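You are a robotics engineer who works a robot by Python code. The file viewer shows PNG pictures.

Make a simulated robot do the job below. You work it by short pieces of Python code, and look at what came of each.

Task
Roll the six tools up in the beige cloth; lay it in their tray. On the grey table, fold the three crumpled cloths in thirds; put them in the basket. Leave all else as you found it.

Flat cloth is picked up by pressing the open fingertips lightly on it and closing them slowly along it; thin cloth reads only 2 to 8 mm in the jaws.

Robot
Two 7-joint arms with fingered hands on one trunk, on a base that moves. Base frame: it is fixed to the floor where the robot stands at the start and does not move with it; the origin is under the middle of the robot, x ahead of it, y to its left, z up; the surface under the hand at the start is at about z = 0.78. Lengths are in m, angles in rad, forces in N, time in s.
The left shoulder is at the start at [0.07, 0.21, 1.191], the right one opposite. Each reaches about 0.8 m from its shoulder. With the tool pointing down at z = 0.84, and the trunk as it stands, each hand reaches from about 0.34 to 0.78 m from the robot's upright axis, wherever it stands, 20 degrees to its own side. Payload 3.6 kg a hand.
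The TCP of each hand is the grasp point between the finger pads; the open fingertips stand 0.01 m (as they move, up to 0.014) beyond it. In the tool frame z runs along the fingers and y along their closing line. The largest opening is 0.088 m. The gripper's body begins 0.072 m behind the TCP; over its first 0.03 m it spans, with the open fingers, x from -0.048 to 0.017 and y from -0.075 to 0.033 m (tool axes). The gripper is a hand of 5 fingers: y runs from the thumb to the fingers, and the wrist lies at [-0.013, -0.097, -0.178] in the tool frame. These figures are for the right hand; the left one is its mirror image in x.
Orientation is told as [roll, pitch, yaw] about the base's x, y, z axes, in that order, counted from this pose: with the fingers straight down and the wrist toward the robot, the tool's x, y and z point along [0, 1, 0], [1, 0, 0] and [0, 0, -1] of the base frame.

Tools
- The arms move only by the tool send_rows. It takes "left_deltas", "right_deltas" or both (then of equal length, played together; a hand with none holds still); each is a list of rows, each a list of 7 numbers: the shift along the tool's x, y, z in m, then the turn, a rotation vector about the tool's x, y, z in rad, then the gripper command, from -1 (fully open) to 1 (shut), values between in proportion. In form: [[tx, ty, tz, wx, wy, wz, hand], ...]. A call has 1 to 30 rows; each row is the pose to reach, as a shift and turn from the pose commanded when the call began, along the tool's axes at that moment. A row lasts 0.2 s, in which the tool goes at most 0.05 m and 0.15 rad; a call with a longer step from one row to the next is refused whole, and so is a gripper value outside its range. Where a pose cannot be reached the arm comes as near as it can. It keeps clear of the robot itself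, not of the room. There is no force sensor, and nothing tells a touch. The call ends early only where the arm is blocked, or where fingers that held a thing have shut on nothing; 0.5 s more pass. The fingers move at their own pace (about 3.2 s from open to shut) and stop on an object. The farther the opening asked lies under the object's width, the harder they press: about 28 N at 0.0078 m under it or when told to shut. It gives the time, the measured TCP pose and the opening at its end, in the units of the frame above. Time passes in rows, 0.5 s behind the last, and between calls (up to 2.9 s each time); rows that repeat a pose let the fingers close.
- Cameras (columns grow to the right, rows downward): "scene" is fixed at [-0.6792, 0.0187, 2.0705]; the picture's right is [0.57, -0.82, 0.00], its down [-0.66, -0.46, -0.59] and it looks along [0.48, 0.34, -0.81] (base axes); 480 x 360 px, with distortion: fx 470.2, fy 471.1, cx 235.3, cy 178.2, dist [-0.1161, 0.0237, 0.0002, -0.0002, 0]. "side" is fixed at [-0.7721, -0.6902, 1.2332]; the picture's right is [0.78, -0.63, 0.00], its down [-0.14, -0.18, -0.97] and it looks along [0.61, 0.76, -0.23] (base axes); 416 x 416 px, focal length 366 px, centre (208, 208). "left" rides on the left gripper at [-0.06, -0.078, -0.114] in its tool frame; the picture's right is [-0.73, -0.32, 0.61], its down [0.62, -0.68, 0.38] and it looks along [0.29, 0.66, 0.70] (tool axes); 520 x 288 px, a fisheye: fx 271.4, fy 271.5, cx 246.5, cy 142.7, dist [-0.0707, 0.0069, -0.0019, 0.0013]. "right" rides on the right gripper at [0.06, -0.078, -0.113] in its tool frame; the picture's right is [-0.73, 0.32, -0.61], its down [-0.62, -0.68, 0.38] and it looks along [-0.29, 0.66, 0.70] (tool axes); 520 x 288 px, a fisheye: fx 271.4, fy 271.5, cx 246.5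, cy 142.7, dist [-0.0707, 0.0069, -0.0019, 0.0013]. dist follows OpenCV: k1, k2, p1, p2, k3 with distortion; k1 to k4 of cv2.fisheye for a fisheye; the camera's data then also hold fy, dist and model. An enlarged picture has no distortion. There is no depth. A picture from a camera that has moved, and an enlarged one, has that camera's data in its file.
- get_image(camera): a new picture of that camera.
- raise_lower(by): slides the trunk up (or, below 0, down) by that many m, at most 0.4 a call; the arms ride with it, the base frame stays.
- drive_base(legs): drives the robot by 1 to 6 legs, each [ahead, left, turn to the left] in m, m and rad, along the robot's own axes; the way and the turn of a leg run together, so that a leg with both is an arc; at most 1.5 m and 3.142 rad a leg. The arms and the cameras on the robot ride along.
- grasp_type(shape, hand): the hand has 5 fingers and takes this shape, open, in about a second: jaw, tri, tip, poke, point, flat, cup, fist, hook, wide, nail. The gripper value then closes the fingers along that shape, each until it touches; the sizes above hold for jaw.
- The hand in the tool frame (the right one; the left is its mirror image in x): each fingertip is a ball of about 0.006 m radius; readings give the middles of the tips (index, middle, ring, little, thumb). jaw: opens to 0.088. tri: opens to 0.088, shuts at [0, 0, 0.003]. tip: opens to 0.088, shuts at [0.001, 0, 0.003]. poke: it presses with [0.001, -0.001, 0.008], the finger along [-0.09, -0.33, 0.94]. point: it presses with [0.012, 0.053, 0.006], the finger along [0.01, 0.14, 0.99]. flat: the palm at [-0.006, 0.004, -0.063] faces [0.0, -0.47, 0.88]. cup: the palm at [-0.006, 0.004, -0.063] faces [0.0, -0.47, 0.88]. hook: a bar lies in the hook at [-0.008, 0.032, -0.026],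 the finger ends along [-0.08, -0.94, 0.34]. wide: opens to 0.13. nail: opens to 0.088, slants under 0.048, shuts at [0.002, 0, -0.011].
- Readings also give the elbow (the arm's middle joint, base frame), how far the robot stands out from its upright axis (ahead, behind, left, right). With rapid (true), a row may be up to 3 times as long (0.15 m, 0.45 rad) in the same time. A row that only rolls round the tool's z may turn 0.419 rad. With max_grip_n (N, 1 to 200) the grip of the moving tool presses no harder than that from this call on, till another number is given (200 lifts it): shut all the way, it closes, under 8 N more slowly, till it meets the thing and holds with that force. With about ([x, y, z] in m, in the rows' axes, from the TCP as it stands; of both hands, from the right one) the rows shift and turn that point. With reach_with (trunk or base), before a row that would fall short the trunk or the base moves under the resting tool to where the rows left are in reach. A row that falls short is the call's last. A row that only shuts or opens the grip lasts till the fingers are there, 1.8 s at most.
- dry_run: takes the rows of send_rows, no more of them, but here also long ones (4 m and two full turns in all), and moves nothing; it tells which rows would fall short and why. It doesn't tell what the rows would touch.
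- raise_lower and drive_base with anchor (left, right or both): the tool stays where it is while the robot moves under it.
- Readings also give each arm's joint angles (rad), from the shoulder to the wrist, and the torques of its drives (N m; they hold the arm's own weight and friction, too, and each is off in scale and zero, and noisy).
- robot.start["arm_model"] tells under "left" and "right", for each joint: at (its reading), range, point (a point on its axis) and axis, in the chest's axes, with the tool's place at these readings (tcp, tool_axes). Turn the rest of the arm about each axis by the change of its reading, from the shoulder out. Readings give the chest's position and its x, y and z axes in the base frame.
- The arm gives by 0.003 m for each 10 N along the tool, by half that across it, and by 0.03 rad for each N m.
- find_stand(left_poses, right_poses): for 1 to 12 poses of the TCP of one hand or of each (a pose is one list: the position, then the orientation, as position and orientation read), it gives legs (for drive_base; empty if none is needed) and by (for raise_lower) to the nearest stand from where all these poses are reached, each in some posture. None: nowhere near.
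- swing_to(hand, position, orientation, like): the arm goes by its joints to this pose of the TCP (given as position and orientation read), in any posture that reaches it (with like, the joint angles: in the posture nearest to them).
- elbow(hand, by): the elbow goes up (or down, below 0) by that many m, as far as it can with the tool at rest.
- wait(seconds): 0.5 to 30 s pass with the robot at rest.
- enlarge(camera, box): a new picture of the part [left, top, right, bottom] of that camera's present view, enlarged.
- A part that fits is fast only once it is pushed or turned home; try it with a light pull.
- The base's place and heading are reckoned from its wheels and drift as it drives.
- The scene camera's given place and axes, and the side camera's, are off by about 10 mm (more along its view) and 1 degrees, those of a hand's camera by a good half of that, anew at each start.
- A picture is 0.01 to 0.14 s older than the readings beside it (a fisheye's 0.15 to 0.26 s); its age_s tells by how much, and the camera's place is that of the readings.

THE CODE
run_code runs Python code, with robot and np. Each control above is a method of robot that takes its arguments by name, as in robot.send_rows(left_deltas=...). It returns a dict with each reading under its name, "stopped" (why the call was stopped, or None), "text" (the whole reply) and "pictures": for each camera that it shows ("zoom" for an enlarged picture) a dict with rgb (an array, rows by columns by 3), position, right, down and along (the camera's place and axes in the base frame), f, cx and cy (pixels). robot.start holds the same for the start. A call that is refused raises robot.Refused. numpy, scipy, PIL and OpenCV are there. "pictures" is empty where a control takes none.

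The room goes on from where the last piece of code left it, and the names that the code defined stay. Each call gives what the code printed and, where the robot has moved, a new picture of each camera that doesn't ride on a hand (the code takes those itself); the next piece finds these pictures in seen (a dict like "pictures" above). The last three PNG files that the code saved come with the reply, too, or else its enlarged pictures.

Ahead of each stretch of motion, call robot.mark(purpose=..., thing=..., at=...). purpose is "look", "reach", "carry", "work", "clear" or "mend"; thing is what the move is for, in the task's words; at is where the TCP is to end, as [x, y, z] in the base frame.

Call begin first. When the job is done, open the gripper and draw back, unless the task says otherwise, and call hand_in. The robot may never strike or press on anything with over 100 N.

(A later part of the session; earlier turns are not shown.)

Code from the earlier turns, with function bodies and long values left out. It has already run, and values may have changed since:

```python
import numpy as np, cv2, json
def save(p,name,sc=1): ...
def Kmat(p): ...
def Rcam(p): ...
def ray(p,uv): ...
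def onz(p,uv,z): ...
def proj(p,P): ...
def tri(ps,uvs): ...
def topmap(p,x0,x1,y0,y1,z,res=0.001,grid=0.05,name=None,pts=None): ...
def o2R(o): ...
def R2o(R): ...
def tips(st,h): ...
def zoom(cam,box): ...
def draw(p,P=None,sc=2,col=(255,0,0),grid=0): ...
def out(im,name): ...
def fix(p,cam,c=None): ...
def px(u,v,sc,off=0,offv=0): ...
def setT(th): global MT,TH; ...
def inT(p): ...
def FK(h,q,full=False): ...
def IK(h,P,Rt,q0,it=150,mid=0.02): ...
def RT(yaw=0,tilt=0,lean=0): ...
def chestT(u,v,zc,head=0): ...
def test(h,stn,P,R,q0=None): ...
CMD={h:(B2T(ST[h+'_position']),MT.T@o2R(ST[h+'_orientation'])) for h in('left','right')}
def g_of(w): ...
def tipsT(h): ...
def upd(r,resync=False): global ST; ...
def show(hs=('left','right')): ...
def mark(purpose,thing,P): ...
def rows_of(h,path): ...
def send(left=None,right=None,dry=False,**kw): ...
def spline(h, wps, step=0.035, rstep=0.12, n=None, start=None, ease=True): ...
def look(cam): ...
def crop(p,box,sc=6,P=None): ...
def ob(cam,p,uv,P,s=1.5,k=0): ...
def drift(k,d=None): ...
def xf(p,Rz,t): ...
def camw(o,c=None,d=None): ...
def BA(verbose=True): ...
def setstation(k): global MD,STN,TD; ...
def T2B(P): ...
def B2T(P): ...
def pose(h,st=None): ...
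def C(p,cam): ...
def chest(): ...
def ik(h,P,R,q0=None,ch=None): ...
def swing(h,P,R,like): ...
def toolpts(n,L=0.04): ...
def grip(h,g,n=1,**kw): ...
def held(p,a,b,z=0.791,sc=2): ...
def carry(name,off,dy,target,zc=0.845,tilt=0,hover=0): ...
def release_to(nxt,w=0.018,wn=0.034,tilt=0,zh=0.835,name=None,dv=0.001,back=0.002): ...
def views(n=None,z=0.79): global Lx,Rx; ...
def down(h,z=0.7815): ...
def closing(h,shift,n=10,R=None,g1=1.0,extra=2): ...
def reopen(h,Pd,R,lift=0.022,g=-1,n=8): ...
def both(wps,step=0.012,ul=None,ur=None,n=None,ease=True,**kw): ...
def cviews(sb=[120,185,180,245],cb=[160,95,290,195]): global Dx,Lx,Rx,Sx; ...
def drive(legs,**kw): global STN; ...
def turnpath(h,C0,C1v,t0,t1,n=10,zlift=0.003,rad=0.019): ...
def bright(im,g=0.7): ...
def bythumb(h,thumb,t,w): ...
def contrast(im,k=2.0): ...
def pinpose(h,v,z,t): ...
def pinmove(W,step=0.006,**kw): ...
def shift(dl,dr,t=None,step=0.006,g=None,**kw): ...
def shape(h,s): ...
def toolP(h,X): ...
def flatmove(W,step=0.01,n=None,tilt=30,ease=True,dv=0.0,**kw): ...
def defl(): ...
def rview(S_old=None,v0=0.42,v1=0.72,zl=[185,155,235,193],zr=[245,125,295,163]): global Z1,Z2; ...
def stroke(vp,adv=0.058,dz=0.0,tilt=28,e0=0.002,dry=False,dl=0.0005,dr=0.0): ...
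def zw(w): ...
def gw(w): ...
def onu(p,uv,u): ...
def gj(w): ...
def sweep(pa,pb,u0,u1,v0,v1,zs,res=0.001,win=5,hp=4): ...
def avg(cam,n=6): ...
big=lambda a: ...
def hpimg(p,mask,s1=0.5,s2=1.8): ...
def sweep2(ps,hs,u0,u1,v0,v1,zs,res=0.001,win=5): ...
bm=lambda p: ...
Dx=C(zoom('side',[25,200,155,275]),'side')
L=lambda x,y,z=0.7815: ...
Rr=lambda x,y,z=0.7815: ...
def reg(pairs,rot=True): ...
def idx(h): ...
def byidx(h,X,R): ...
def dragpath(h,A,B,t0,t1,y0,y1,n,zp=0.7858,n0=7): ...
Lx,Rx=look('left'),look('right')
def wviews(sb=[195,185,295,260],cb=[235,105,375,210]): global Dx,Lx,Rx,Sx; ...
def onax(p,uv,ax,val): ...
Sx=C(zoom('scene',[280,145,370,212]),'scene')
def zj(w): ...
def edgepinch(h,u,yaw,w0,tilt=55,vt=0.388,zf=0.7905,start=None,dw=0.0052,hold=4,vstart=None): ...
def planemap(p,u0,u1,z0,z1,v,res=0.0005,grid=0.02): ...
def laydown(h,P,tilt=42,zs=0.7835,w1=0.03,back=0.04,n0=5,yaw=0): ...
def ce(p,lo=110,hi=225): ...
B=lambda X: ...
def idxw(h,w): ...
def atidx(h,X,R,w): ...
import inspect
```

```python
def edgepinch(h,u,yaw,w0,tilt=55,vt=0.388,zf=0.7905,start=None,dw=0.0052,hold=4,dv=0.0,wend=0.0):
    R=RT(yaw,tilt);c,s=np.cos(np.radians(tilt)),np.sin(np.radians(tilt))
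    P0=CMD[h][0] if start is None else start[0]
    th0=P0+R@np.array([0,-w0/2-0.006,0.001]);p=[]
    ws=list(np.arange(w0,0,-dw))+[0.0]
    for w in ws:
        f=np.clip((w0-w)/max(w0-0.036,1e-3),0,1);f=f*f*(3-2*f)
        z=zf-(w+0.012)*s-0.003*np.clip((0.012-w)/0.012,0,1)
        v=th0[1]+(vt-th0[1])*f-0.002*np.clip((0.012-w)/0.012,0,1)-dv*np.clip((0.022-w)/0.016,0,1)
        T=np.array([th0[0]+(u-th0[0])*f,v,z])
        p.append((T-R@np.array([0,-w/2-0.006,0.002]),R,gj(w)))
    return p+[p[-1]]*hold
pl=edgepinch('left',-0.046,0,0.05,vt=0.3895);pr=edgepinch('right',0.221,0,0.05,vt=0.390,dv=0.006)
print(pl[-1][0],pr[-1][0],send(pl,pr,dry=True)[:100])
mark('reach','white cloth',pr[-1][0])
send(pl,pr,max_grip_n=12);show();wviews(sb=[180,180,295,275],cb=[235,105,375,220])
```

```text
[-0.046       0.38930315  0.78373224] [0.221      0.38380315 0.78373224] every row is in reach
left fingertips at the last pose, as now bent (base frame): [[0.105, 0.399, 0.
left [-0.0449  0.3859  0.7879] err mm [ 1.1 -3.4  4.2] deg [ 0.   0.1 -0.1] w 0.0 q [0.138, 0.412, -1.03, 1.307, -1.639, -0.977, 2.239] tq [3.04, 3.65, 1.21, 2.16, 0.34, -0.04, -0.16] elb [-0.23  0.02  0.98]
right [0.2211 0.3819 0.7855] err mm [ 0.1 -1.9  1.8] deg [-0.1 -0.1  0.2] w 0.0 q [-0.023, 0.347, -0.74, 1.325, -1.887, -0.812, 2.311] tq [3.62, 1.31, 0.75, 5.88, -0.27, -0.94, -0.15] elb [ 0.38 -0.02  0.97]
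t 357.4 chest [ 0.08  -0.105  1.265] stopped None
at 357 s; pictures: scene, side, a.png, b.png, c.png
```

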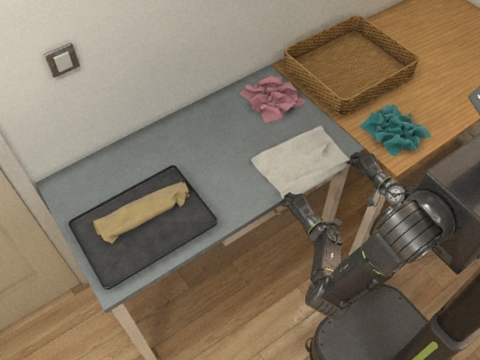

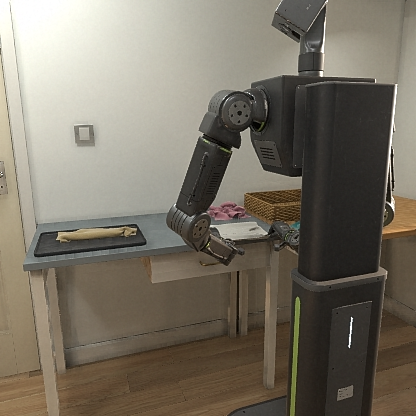

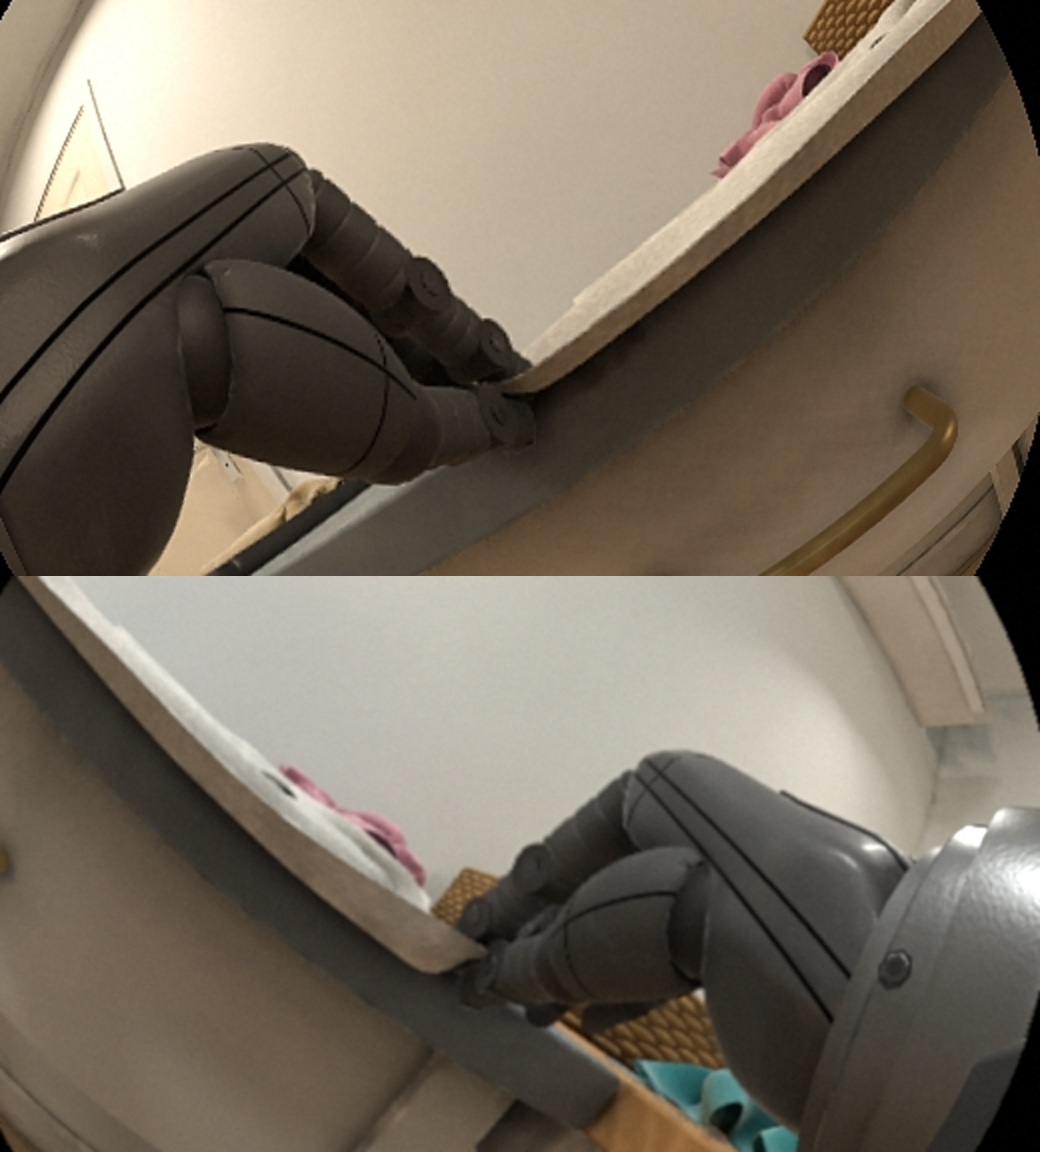

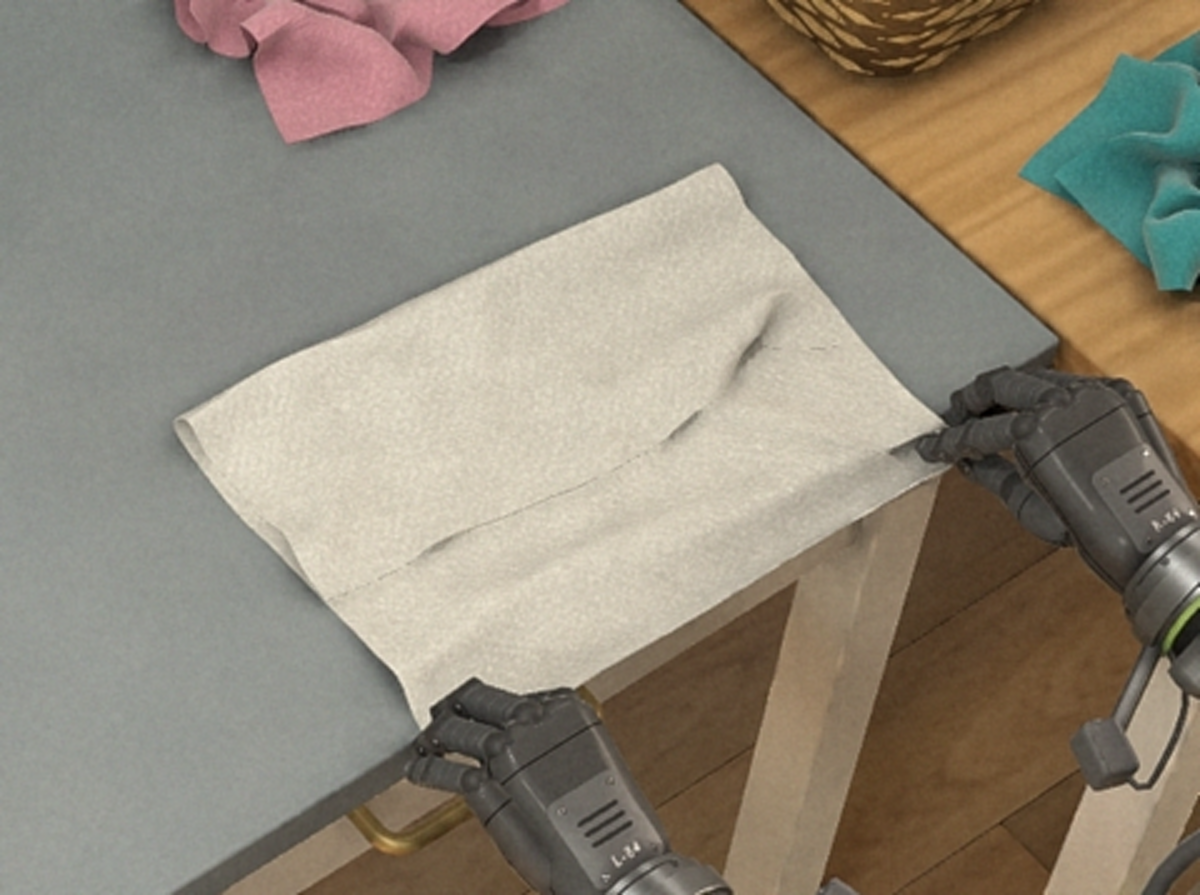

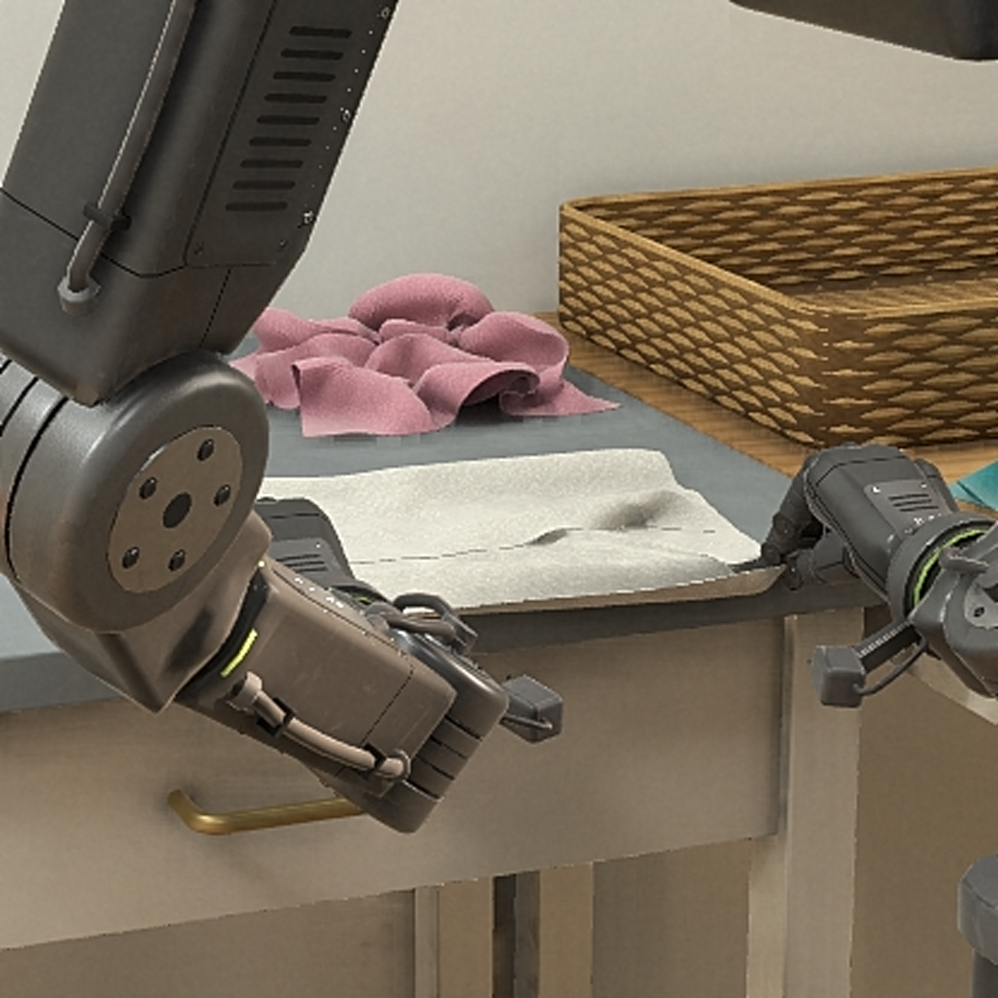

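```python
im=topmap(Sx,-0.1,0.3,0.34,0.66,0.783,0.0003,0.02);out(im,'a.png')
for n,uv in dict(c1L=(178,420),c1R=(720,165),fL=(332,600),fM=(550,495),fR=(838,348),hemR=(940,480),hemM=(700,610)).items():
    print(n,np.ravel(onz(Sx,px(*uv,2.5),0.784)).round(4))
print(tipsT('left').round(4),tipsT('right').round(4))
```

```text
c1L [-0.0475  0.5919  0.784 ]
c1R [0.2472 0.567  0.784 ]
fL [-0.0509  0.474   0.784 ]
fM [0.0607 0.4635 0.784 ]
fR [0.2182 0.4525 0.784 ]
hemR [0.2046 0.3709 0.784 ]
hemM [0.074  0.3787 0.784 ]
[[-0.036   0.387   0.7859]
 [-0.0536  0.3921  0.7871]
 [-0.0672  0.3847  0.7861]
 [-0.0817  0.3775  0.7937]
 [-0.045   0.3843  0.7808]] [[0.212  0.3858 0.7841]
 [0.2327 0.3883 0.7856]
 [0.2434 0.3804 0.7838]
 [0.2568 0.3732 0.7917]
 [0.223  0.3822 0.7785]]
at 357 s; pictures: a.png
```

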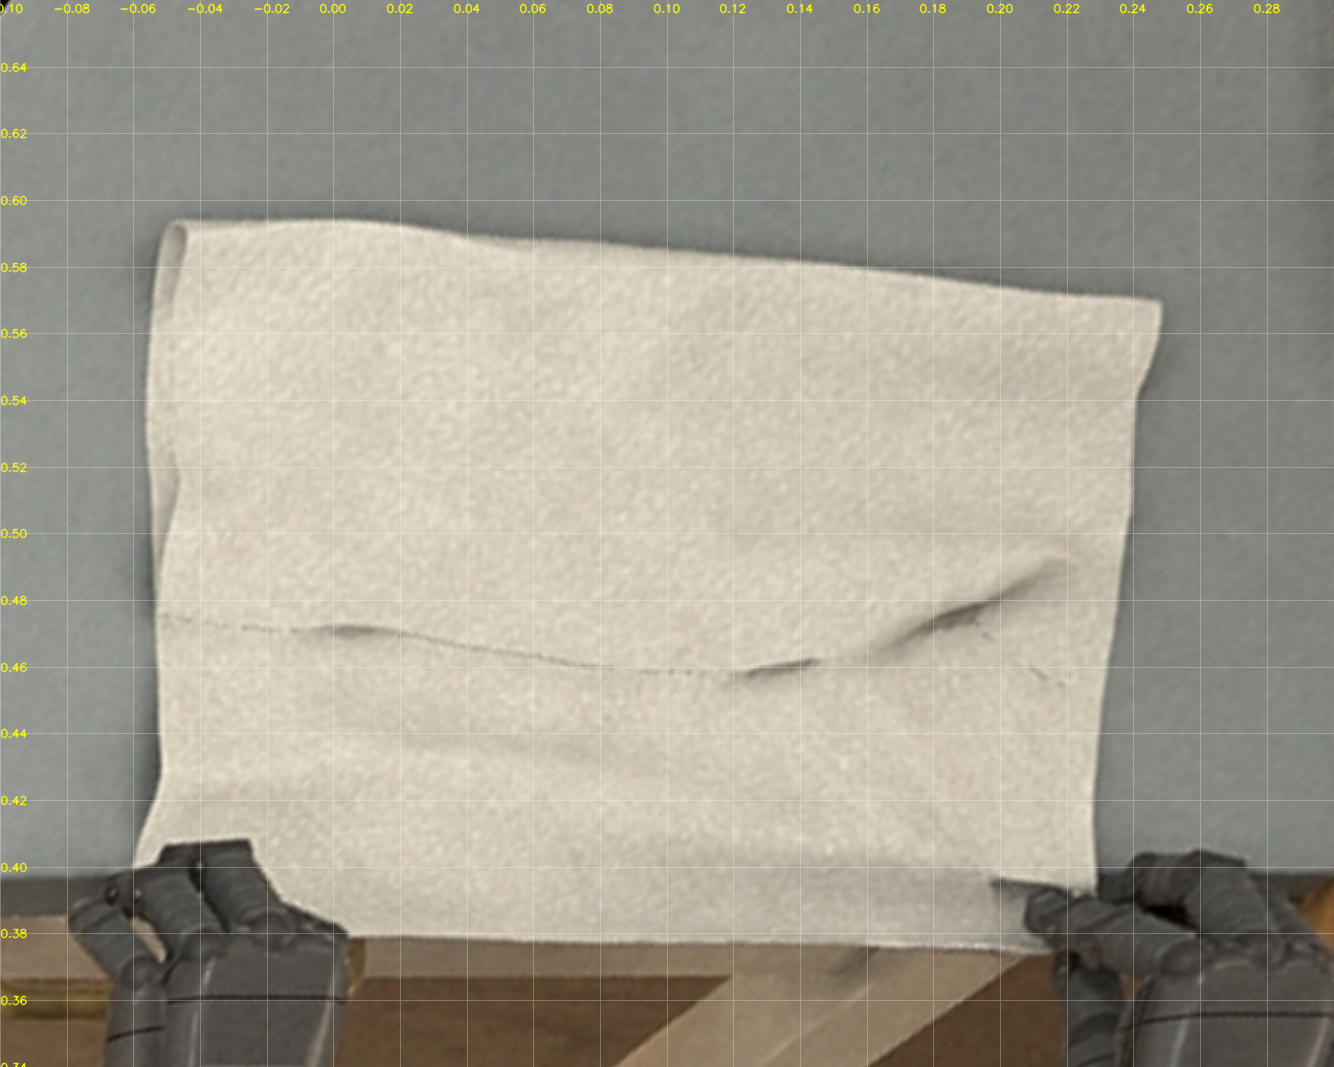

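```python
a=C(zoom('right',[170,140,300,230]),'right');b=C(zoom('left',[200,140,330,230]),'left')
c=C(zoom('scene',[325,145,365,180]),'scene');d=C(zoom('side',[245,222,285,250]),'side')
out(np.vstack([draw(a,None,2),draw(b,None,2)]),'a.png');out(draw(c,None,2),'b.png');out(draw(d,None,2),'c.png')
```

```text
at 357 s; pictures: b.png, c.png
```

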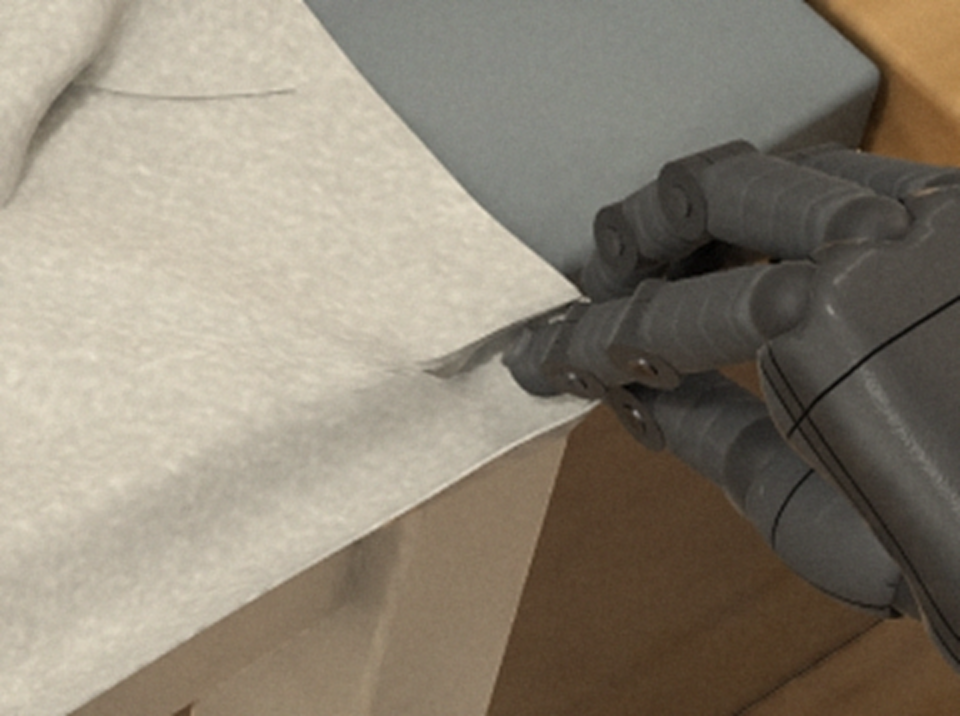

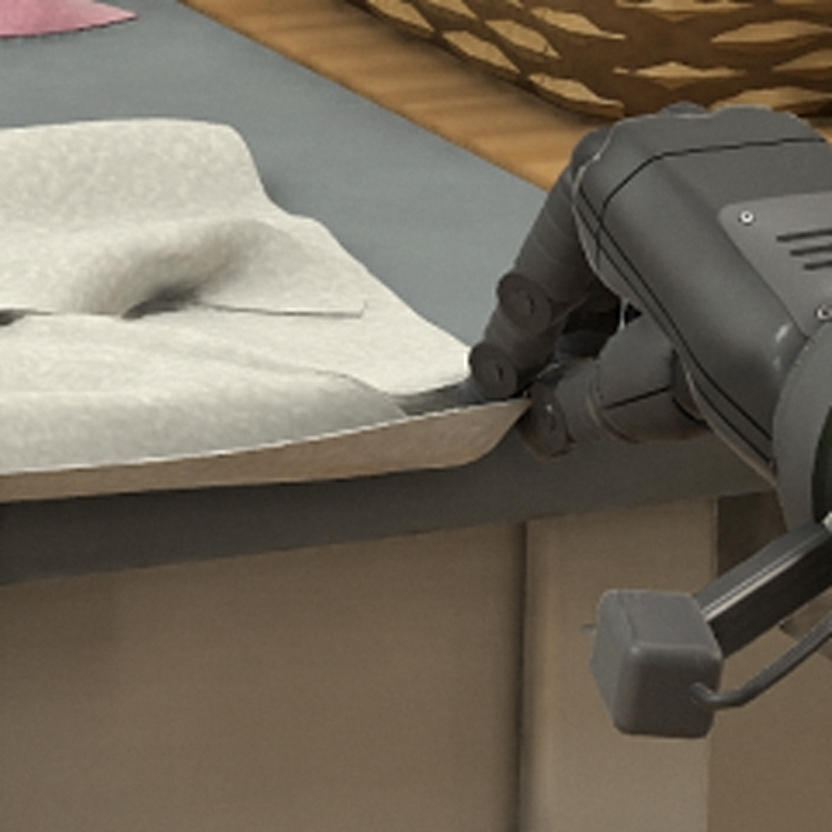

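```python
print(a['rgb'].shape,b['rgb'].shape)
out(draw(a,None,2),'d.png');out(draw(b,None,2),'e.png')
```

```text
(520, 520, 3) (520, 520, 3)
at 357 s; pictures: d.png, e.png
```

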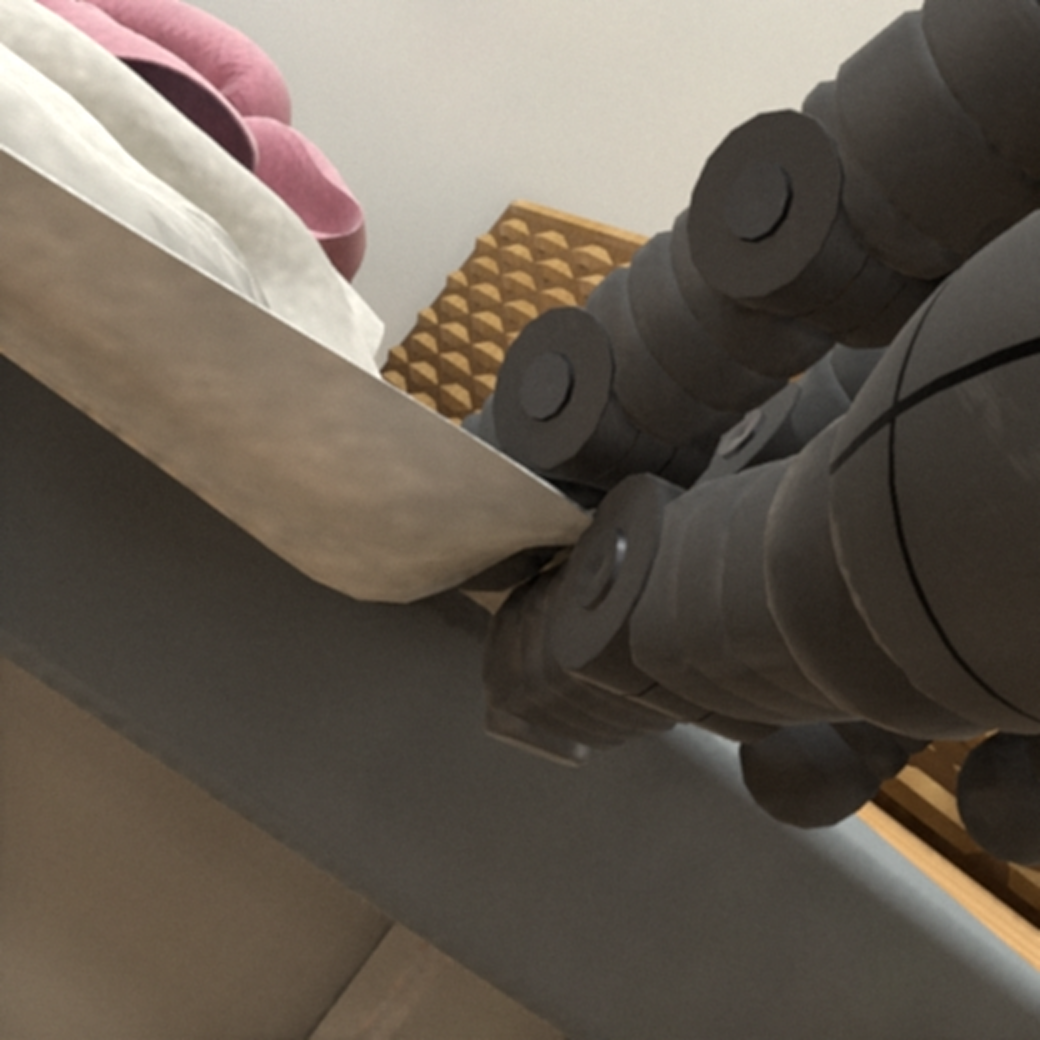

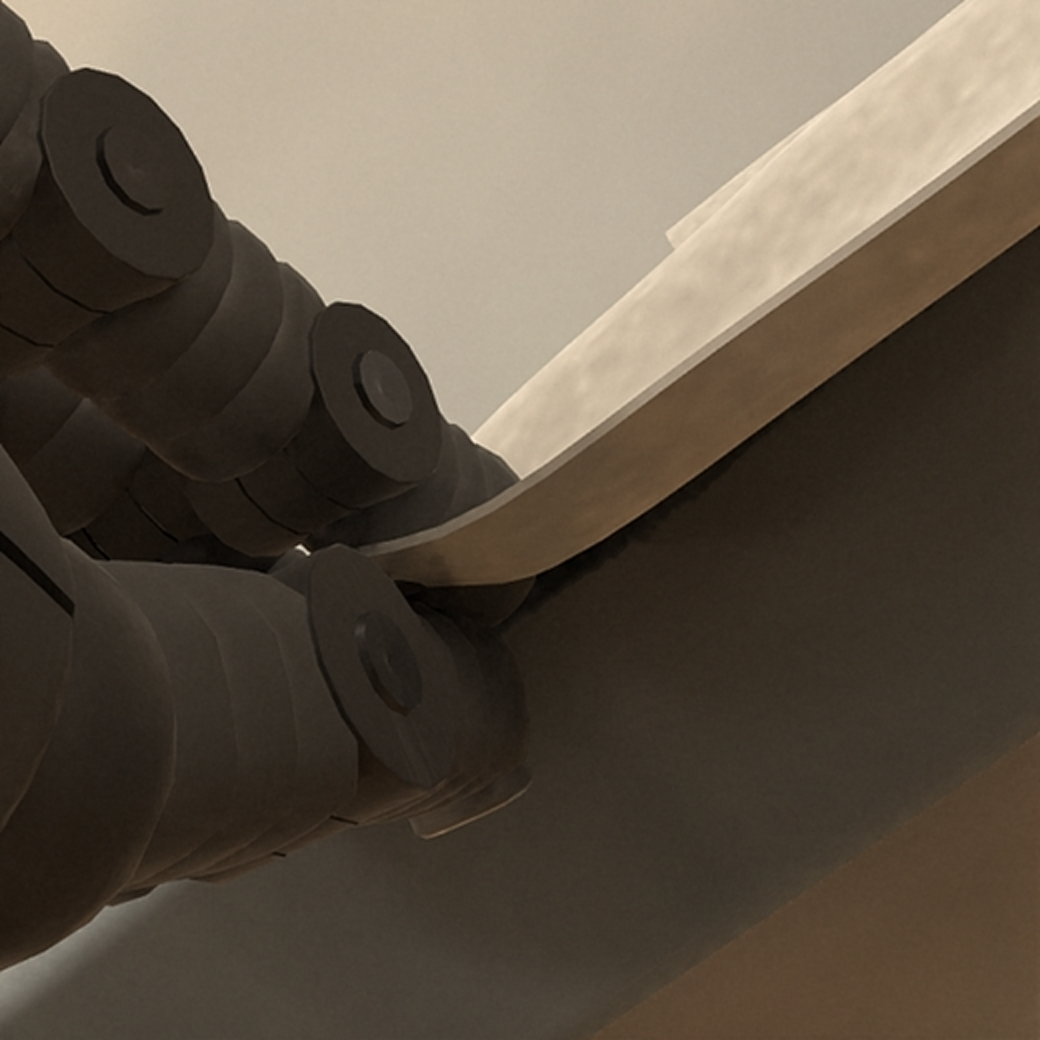

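```python
R=RT(0,45)
pl=spline('left',[((-0.046,0.372,0.800),RT(0,52),1),((-0.046,0.336,0.815),R,1)],n=7)
pr=spline('right',[((0.221,0.370,0.800),RT(0,52),1),((0.221,0.336,0.815),R,1)],n=7)
print(send(pl,pr,dry=True)[:60])
mark('work','white cloth',(0.221,0.515,0.80))
send(pl,pr);show();wviews(sb=[180,180,295,275],cb=[235,105,375,220])
out(topmap(Sx,-0.1,0.3,0.30,0.62,0.783,0.0004,0.02),'b.png')
```

```text
every row is in reach
left fingertips at the last pose, as n
left [-0.0446  0.3333  0.8166] err mm [ 1.4 -2.7  1.6] deg [-0.3 -0.1 -0.4] w 0.0 q [-0.016, 0.555, -0.974, 1.726, -1.323, -0.929, 1.857] tq [2.59, 5.53, 2.23, 3.89, -0.3, -0.6, -0.19] elb [-0.27 -0.02  0.99]
right [0.2211 0.3347 0.8161] err mm [ 0.1 -1.3  1.1] deg [-0.2  0.  -0.1] w 0.0 q [-0.272, 0.367, -0.559, 1.735, -1.543, -0.607, 1.826] tq [1.1, 1.37, 1.34, 7.13, -0.38, -0.92, -0.23] elb [ 0.39 -0.09  0.98]
t 359.5 chest [ 0.08  -0.104  1.265] stopped None
at 360 s; pictures: scene, side, a.png, c.png, b.png
```

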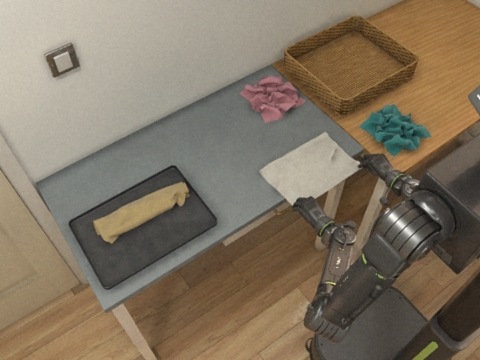

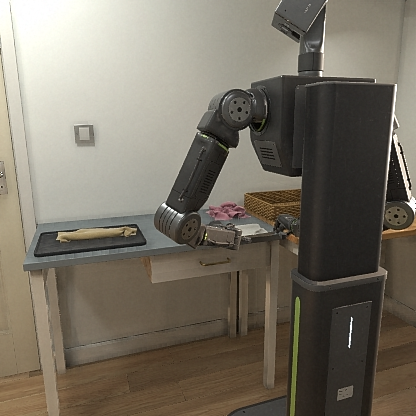

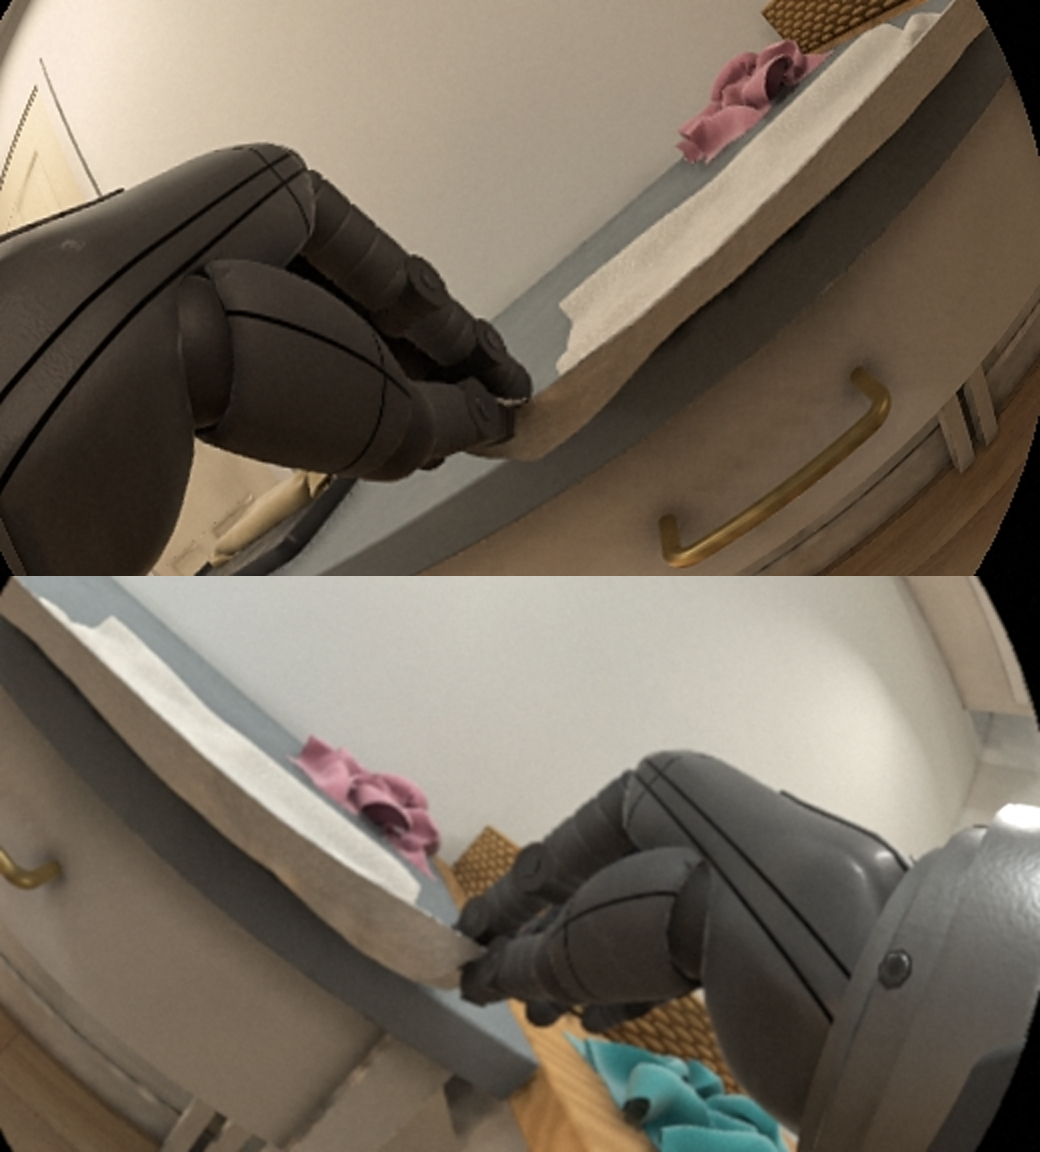

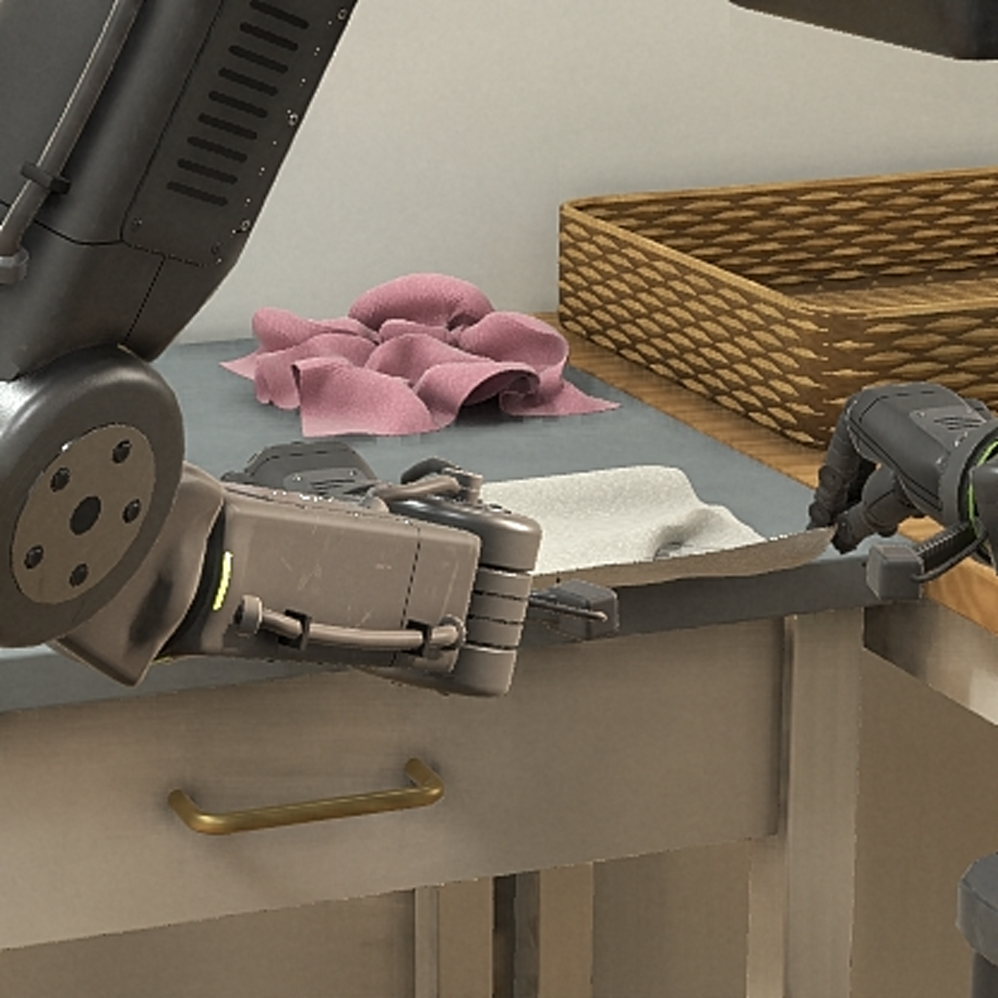

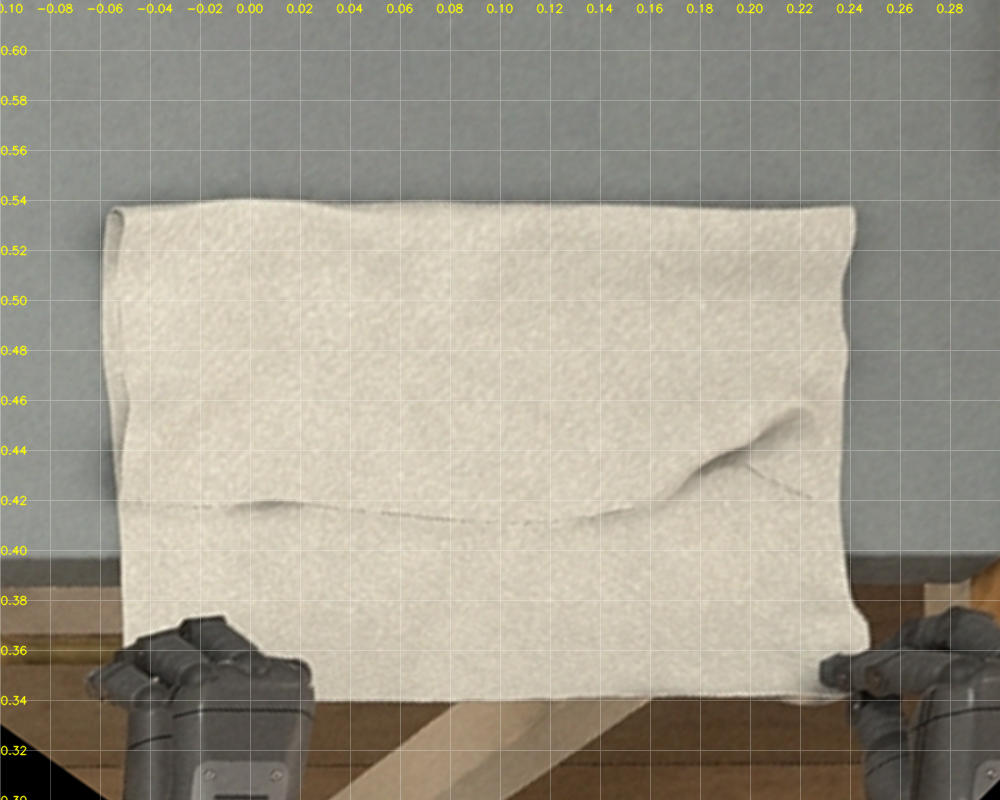

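```python
def fold2(h,u,dv=0.0):
    return spline(h,[((u,0.362+dv,0.847),RT(0,30),1),((u,0.418+dv,0.866),RT(0,8),1),((u,0.470+dv,0.850),RT(0,-10),1),((u,0.503+dv,0.820),RT(0,-18),1),((u,0.514+dv,0.803),RT(0,-20),1)],n=16)
pl=fold2('left',-0.046);pr=fold2('right',0.221)
t=send(pl,pr,dry=True);print(t[:600])
for h,p in(('left',pl),('right',pr)):
    print(h,np.round(ik(h,p[-1][0],p[-1][1])[0],2) if isinstance(ik(h,p[-1][0],p[-1][1]),tuple) else ik(h,p[-1][0],p[-1][1]))
```

```text
every row is in reach
left fingertips at the last pose, as now bent (base frame): [[0.14, 0.497, 0.801], [0.127, 0.501, 0.799], [0.113, 0.505, 0.805], [0.103, 0.514, 0.813], [0.132, 0.496, 0.803]]
right fingertips at the last pose, as now bent (base frame): [[0.379, 0.413, 0.801], [0.399, 0.409, 0.798], [0.409, 0.401, 0.804], [0.423, 0.402, 0.813], [0.388, 0.406, 0.802]]
left [ 0.95  0.13 -1.04  0.61  0.74 -1.03  0.45]
right [ 0.89  0.15 -0.84  0.67  0.59 -1.08  0.4 ]
at 363 s; pictures: scene, side
```

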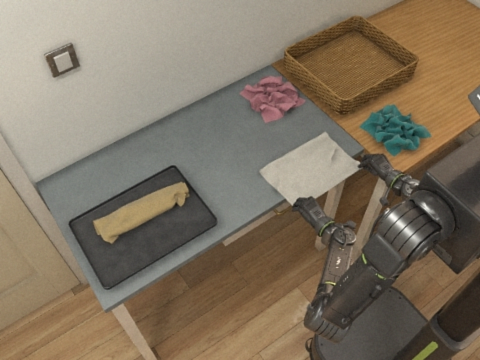

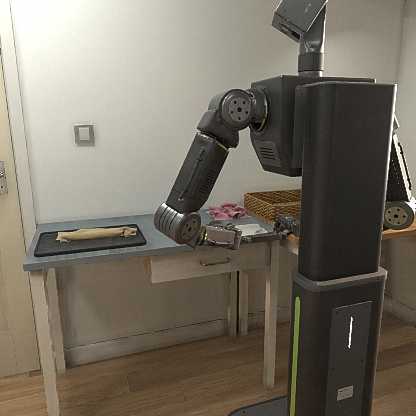

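```python
wviews(sb=[180,180,295,275],cb=[235,105,375,220])
out(topmap(Sx,-0.1,0.3,0.30,0.62,0.783,0.0004,0.02),'b.png')
```

```text
at 363 s; pictures: a.png, c.png, b.png
```

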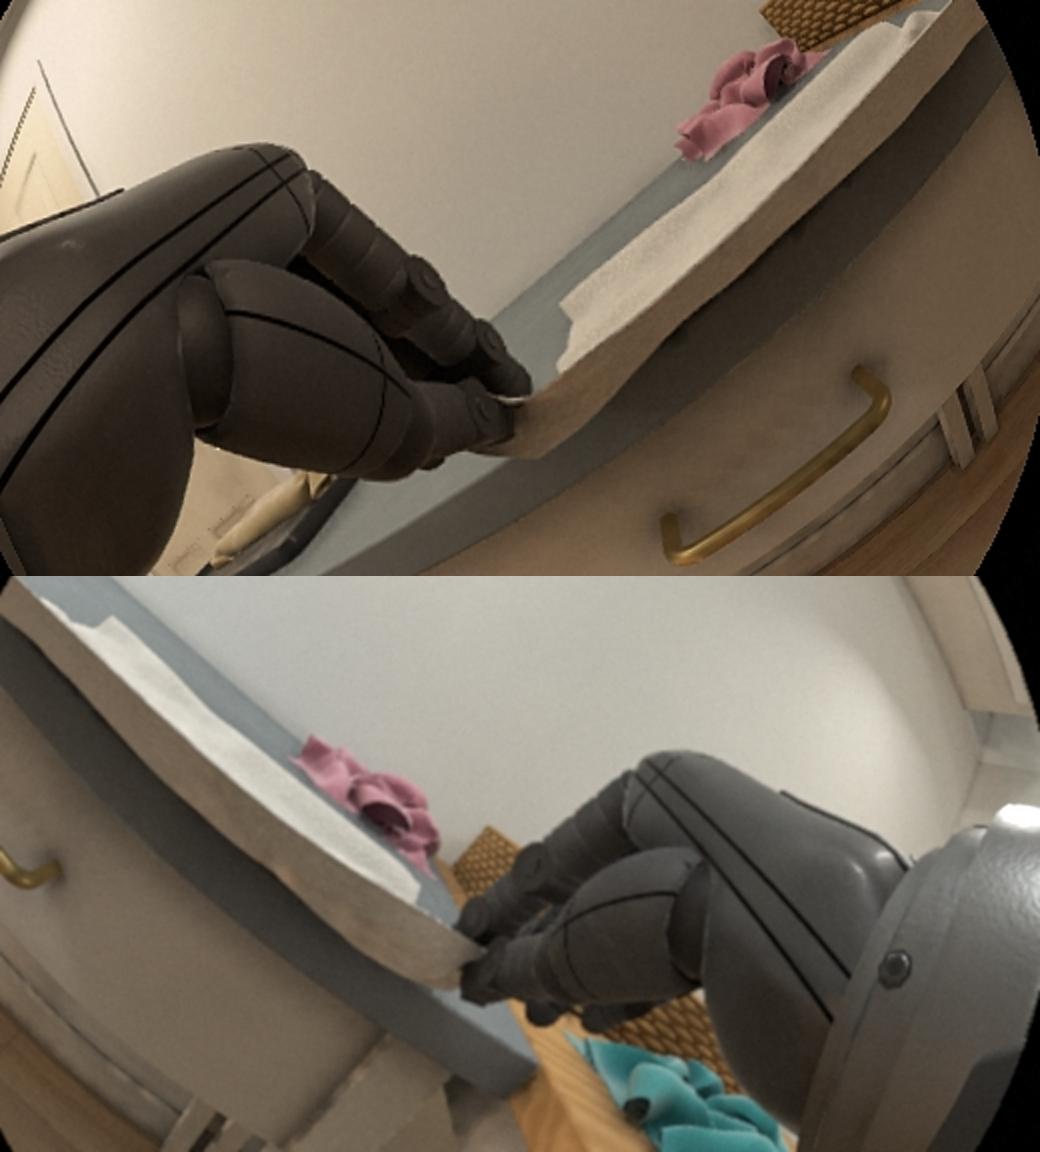

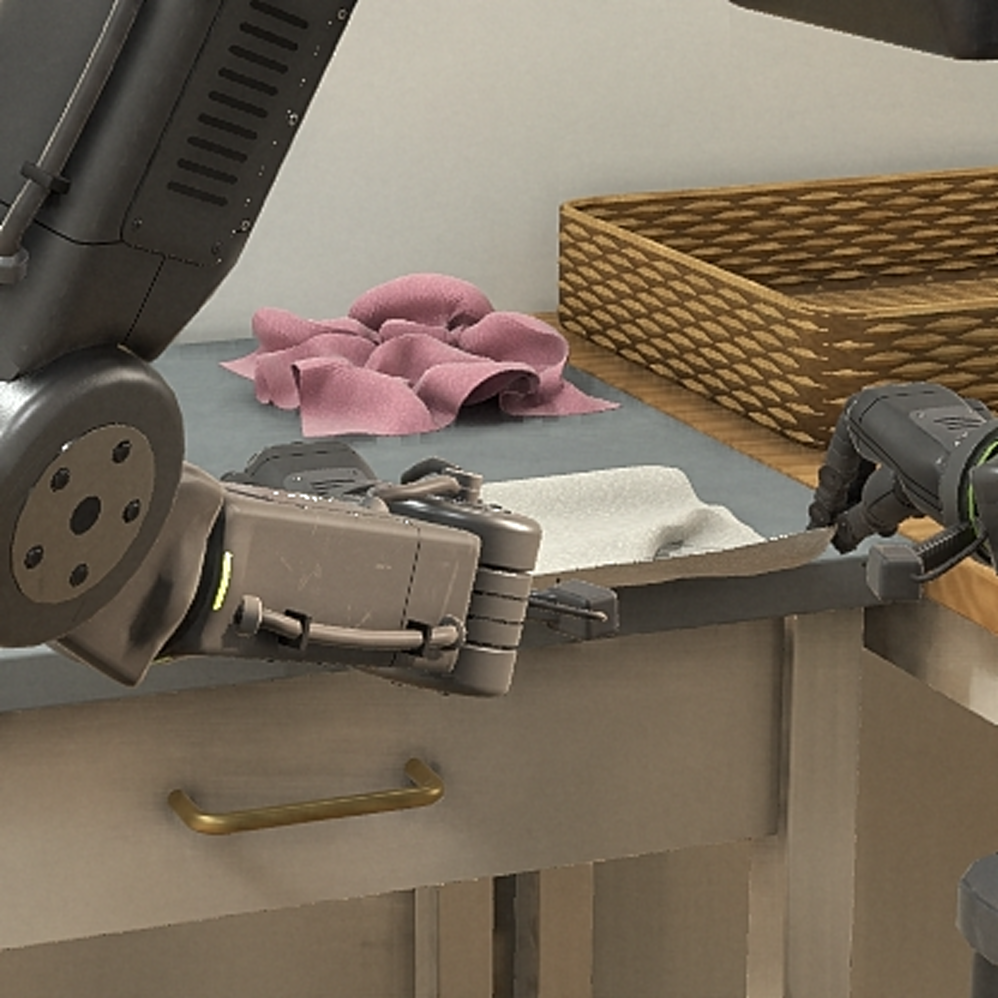

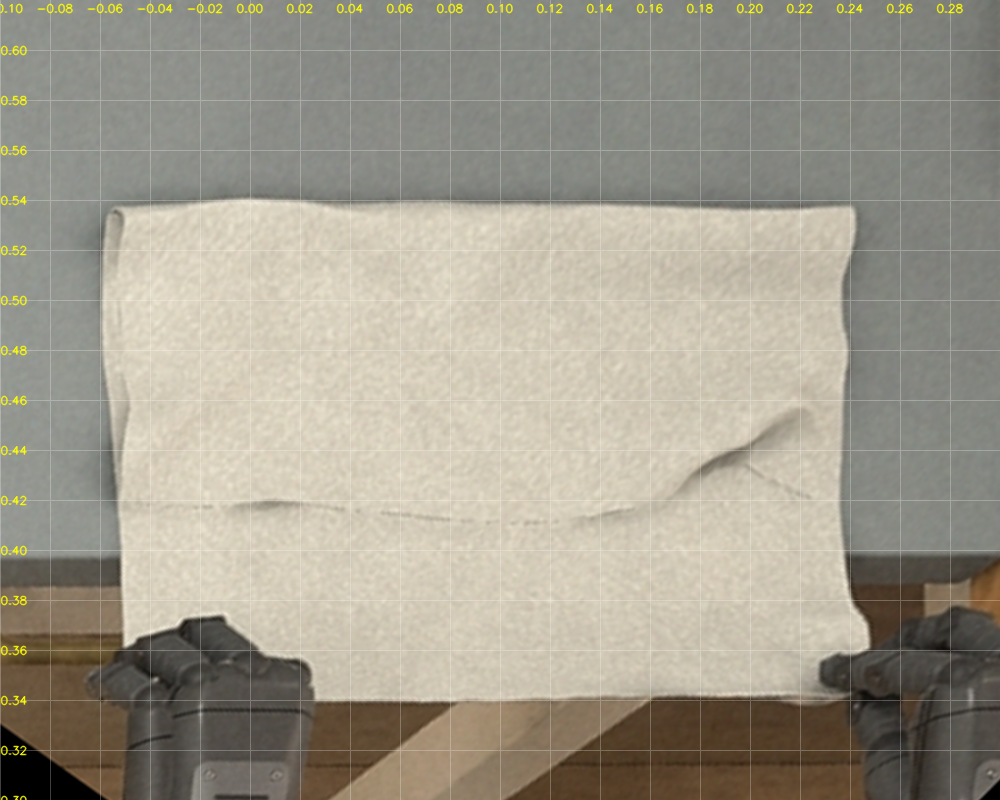

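```python
mark('work','white cloth',pr[-1][0])
send(pl,pr);show();wviews(sb=[180,180,295,275],cb=[235,105,375,220])
out(topmap(Sx,-0.1,0.3,0.30,0.62,0.783,0.0004,0.02),'b.png')
```

```text
left [-0.0443  0.5128  0.8036] err mm [ 1.7 -1.2  0.6] deg [-0.1 -0.2 -0.1] w 0.0 q [0.881, 0.124, -0.85, 0.696, 0.578, -1.1, 0.433] tq [11.74, 2.23, 1.04, 2.68, -0.54, 0.11, -0.2] elb [-0.15  0.21  1.08]
right [0.2207 0.514  0.8041] err mm [-0.3 -0.   1.1] deg [0.1 0.1 0.1] w 0.0 q [0.82, 0.138, -0.674, 0.749, 0.459, -1.14, 0.365] tq [11.78, 1.25, 0.07, 5.06, -0.77, -0.03, -0.15] elb [0.31 0.21 1.07]
t 367.1 chest [ 0.08  -0.101  1.265] stopped None
at 367 s; pictures: scene, side, a.png, c.png, b.png
```

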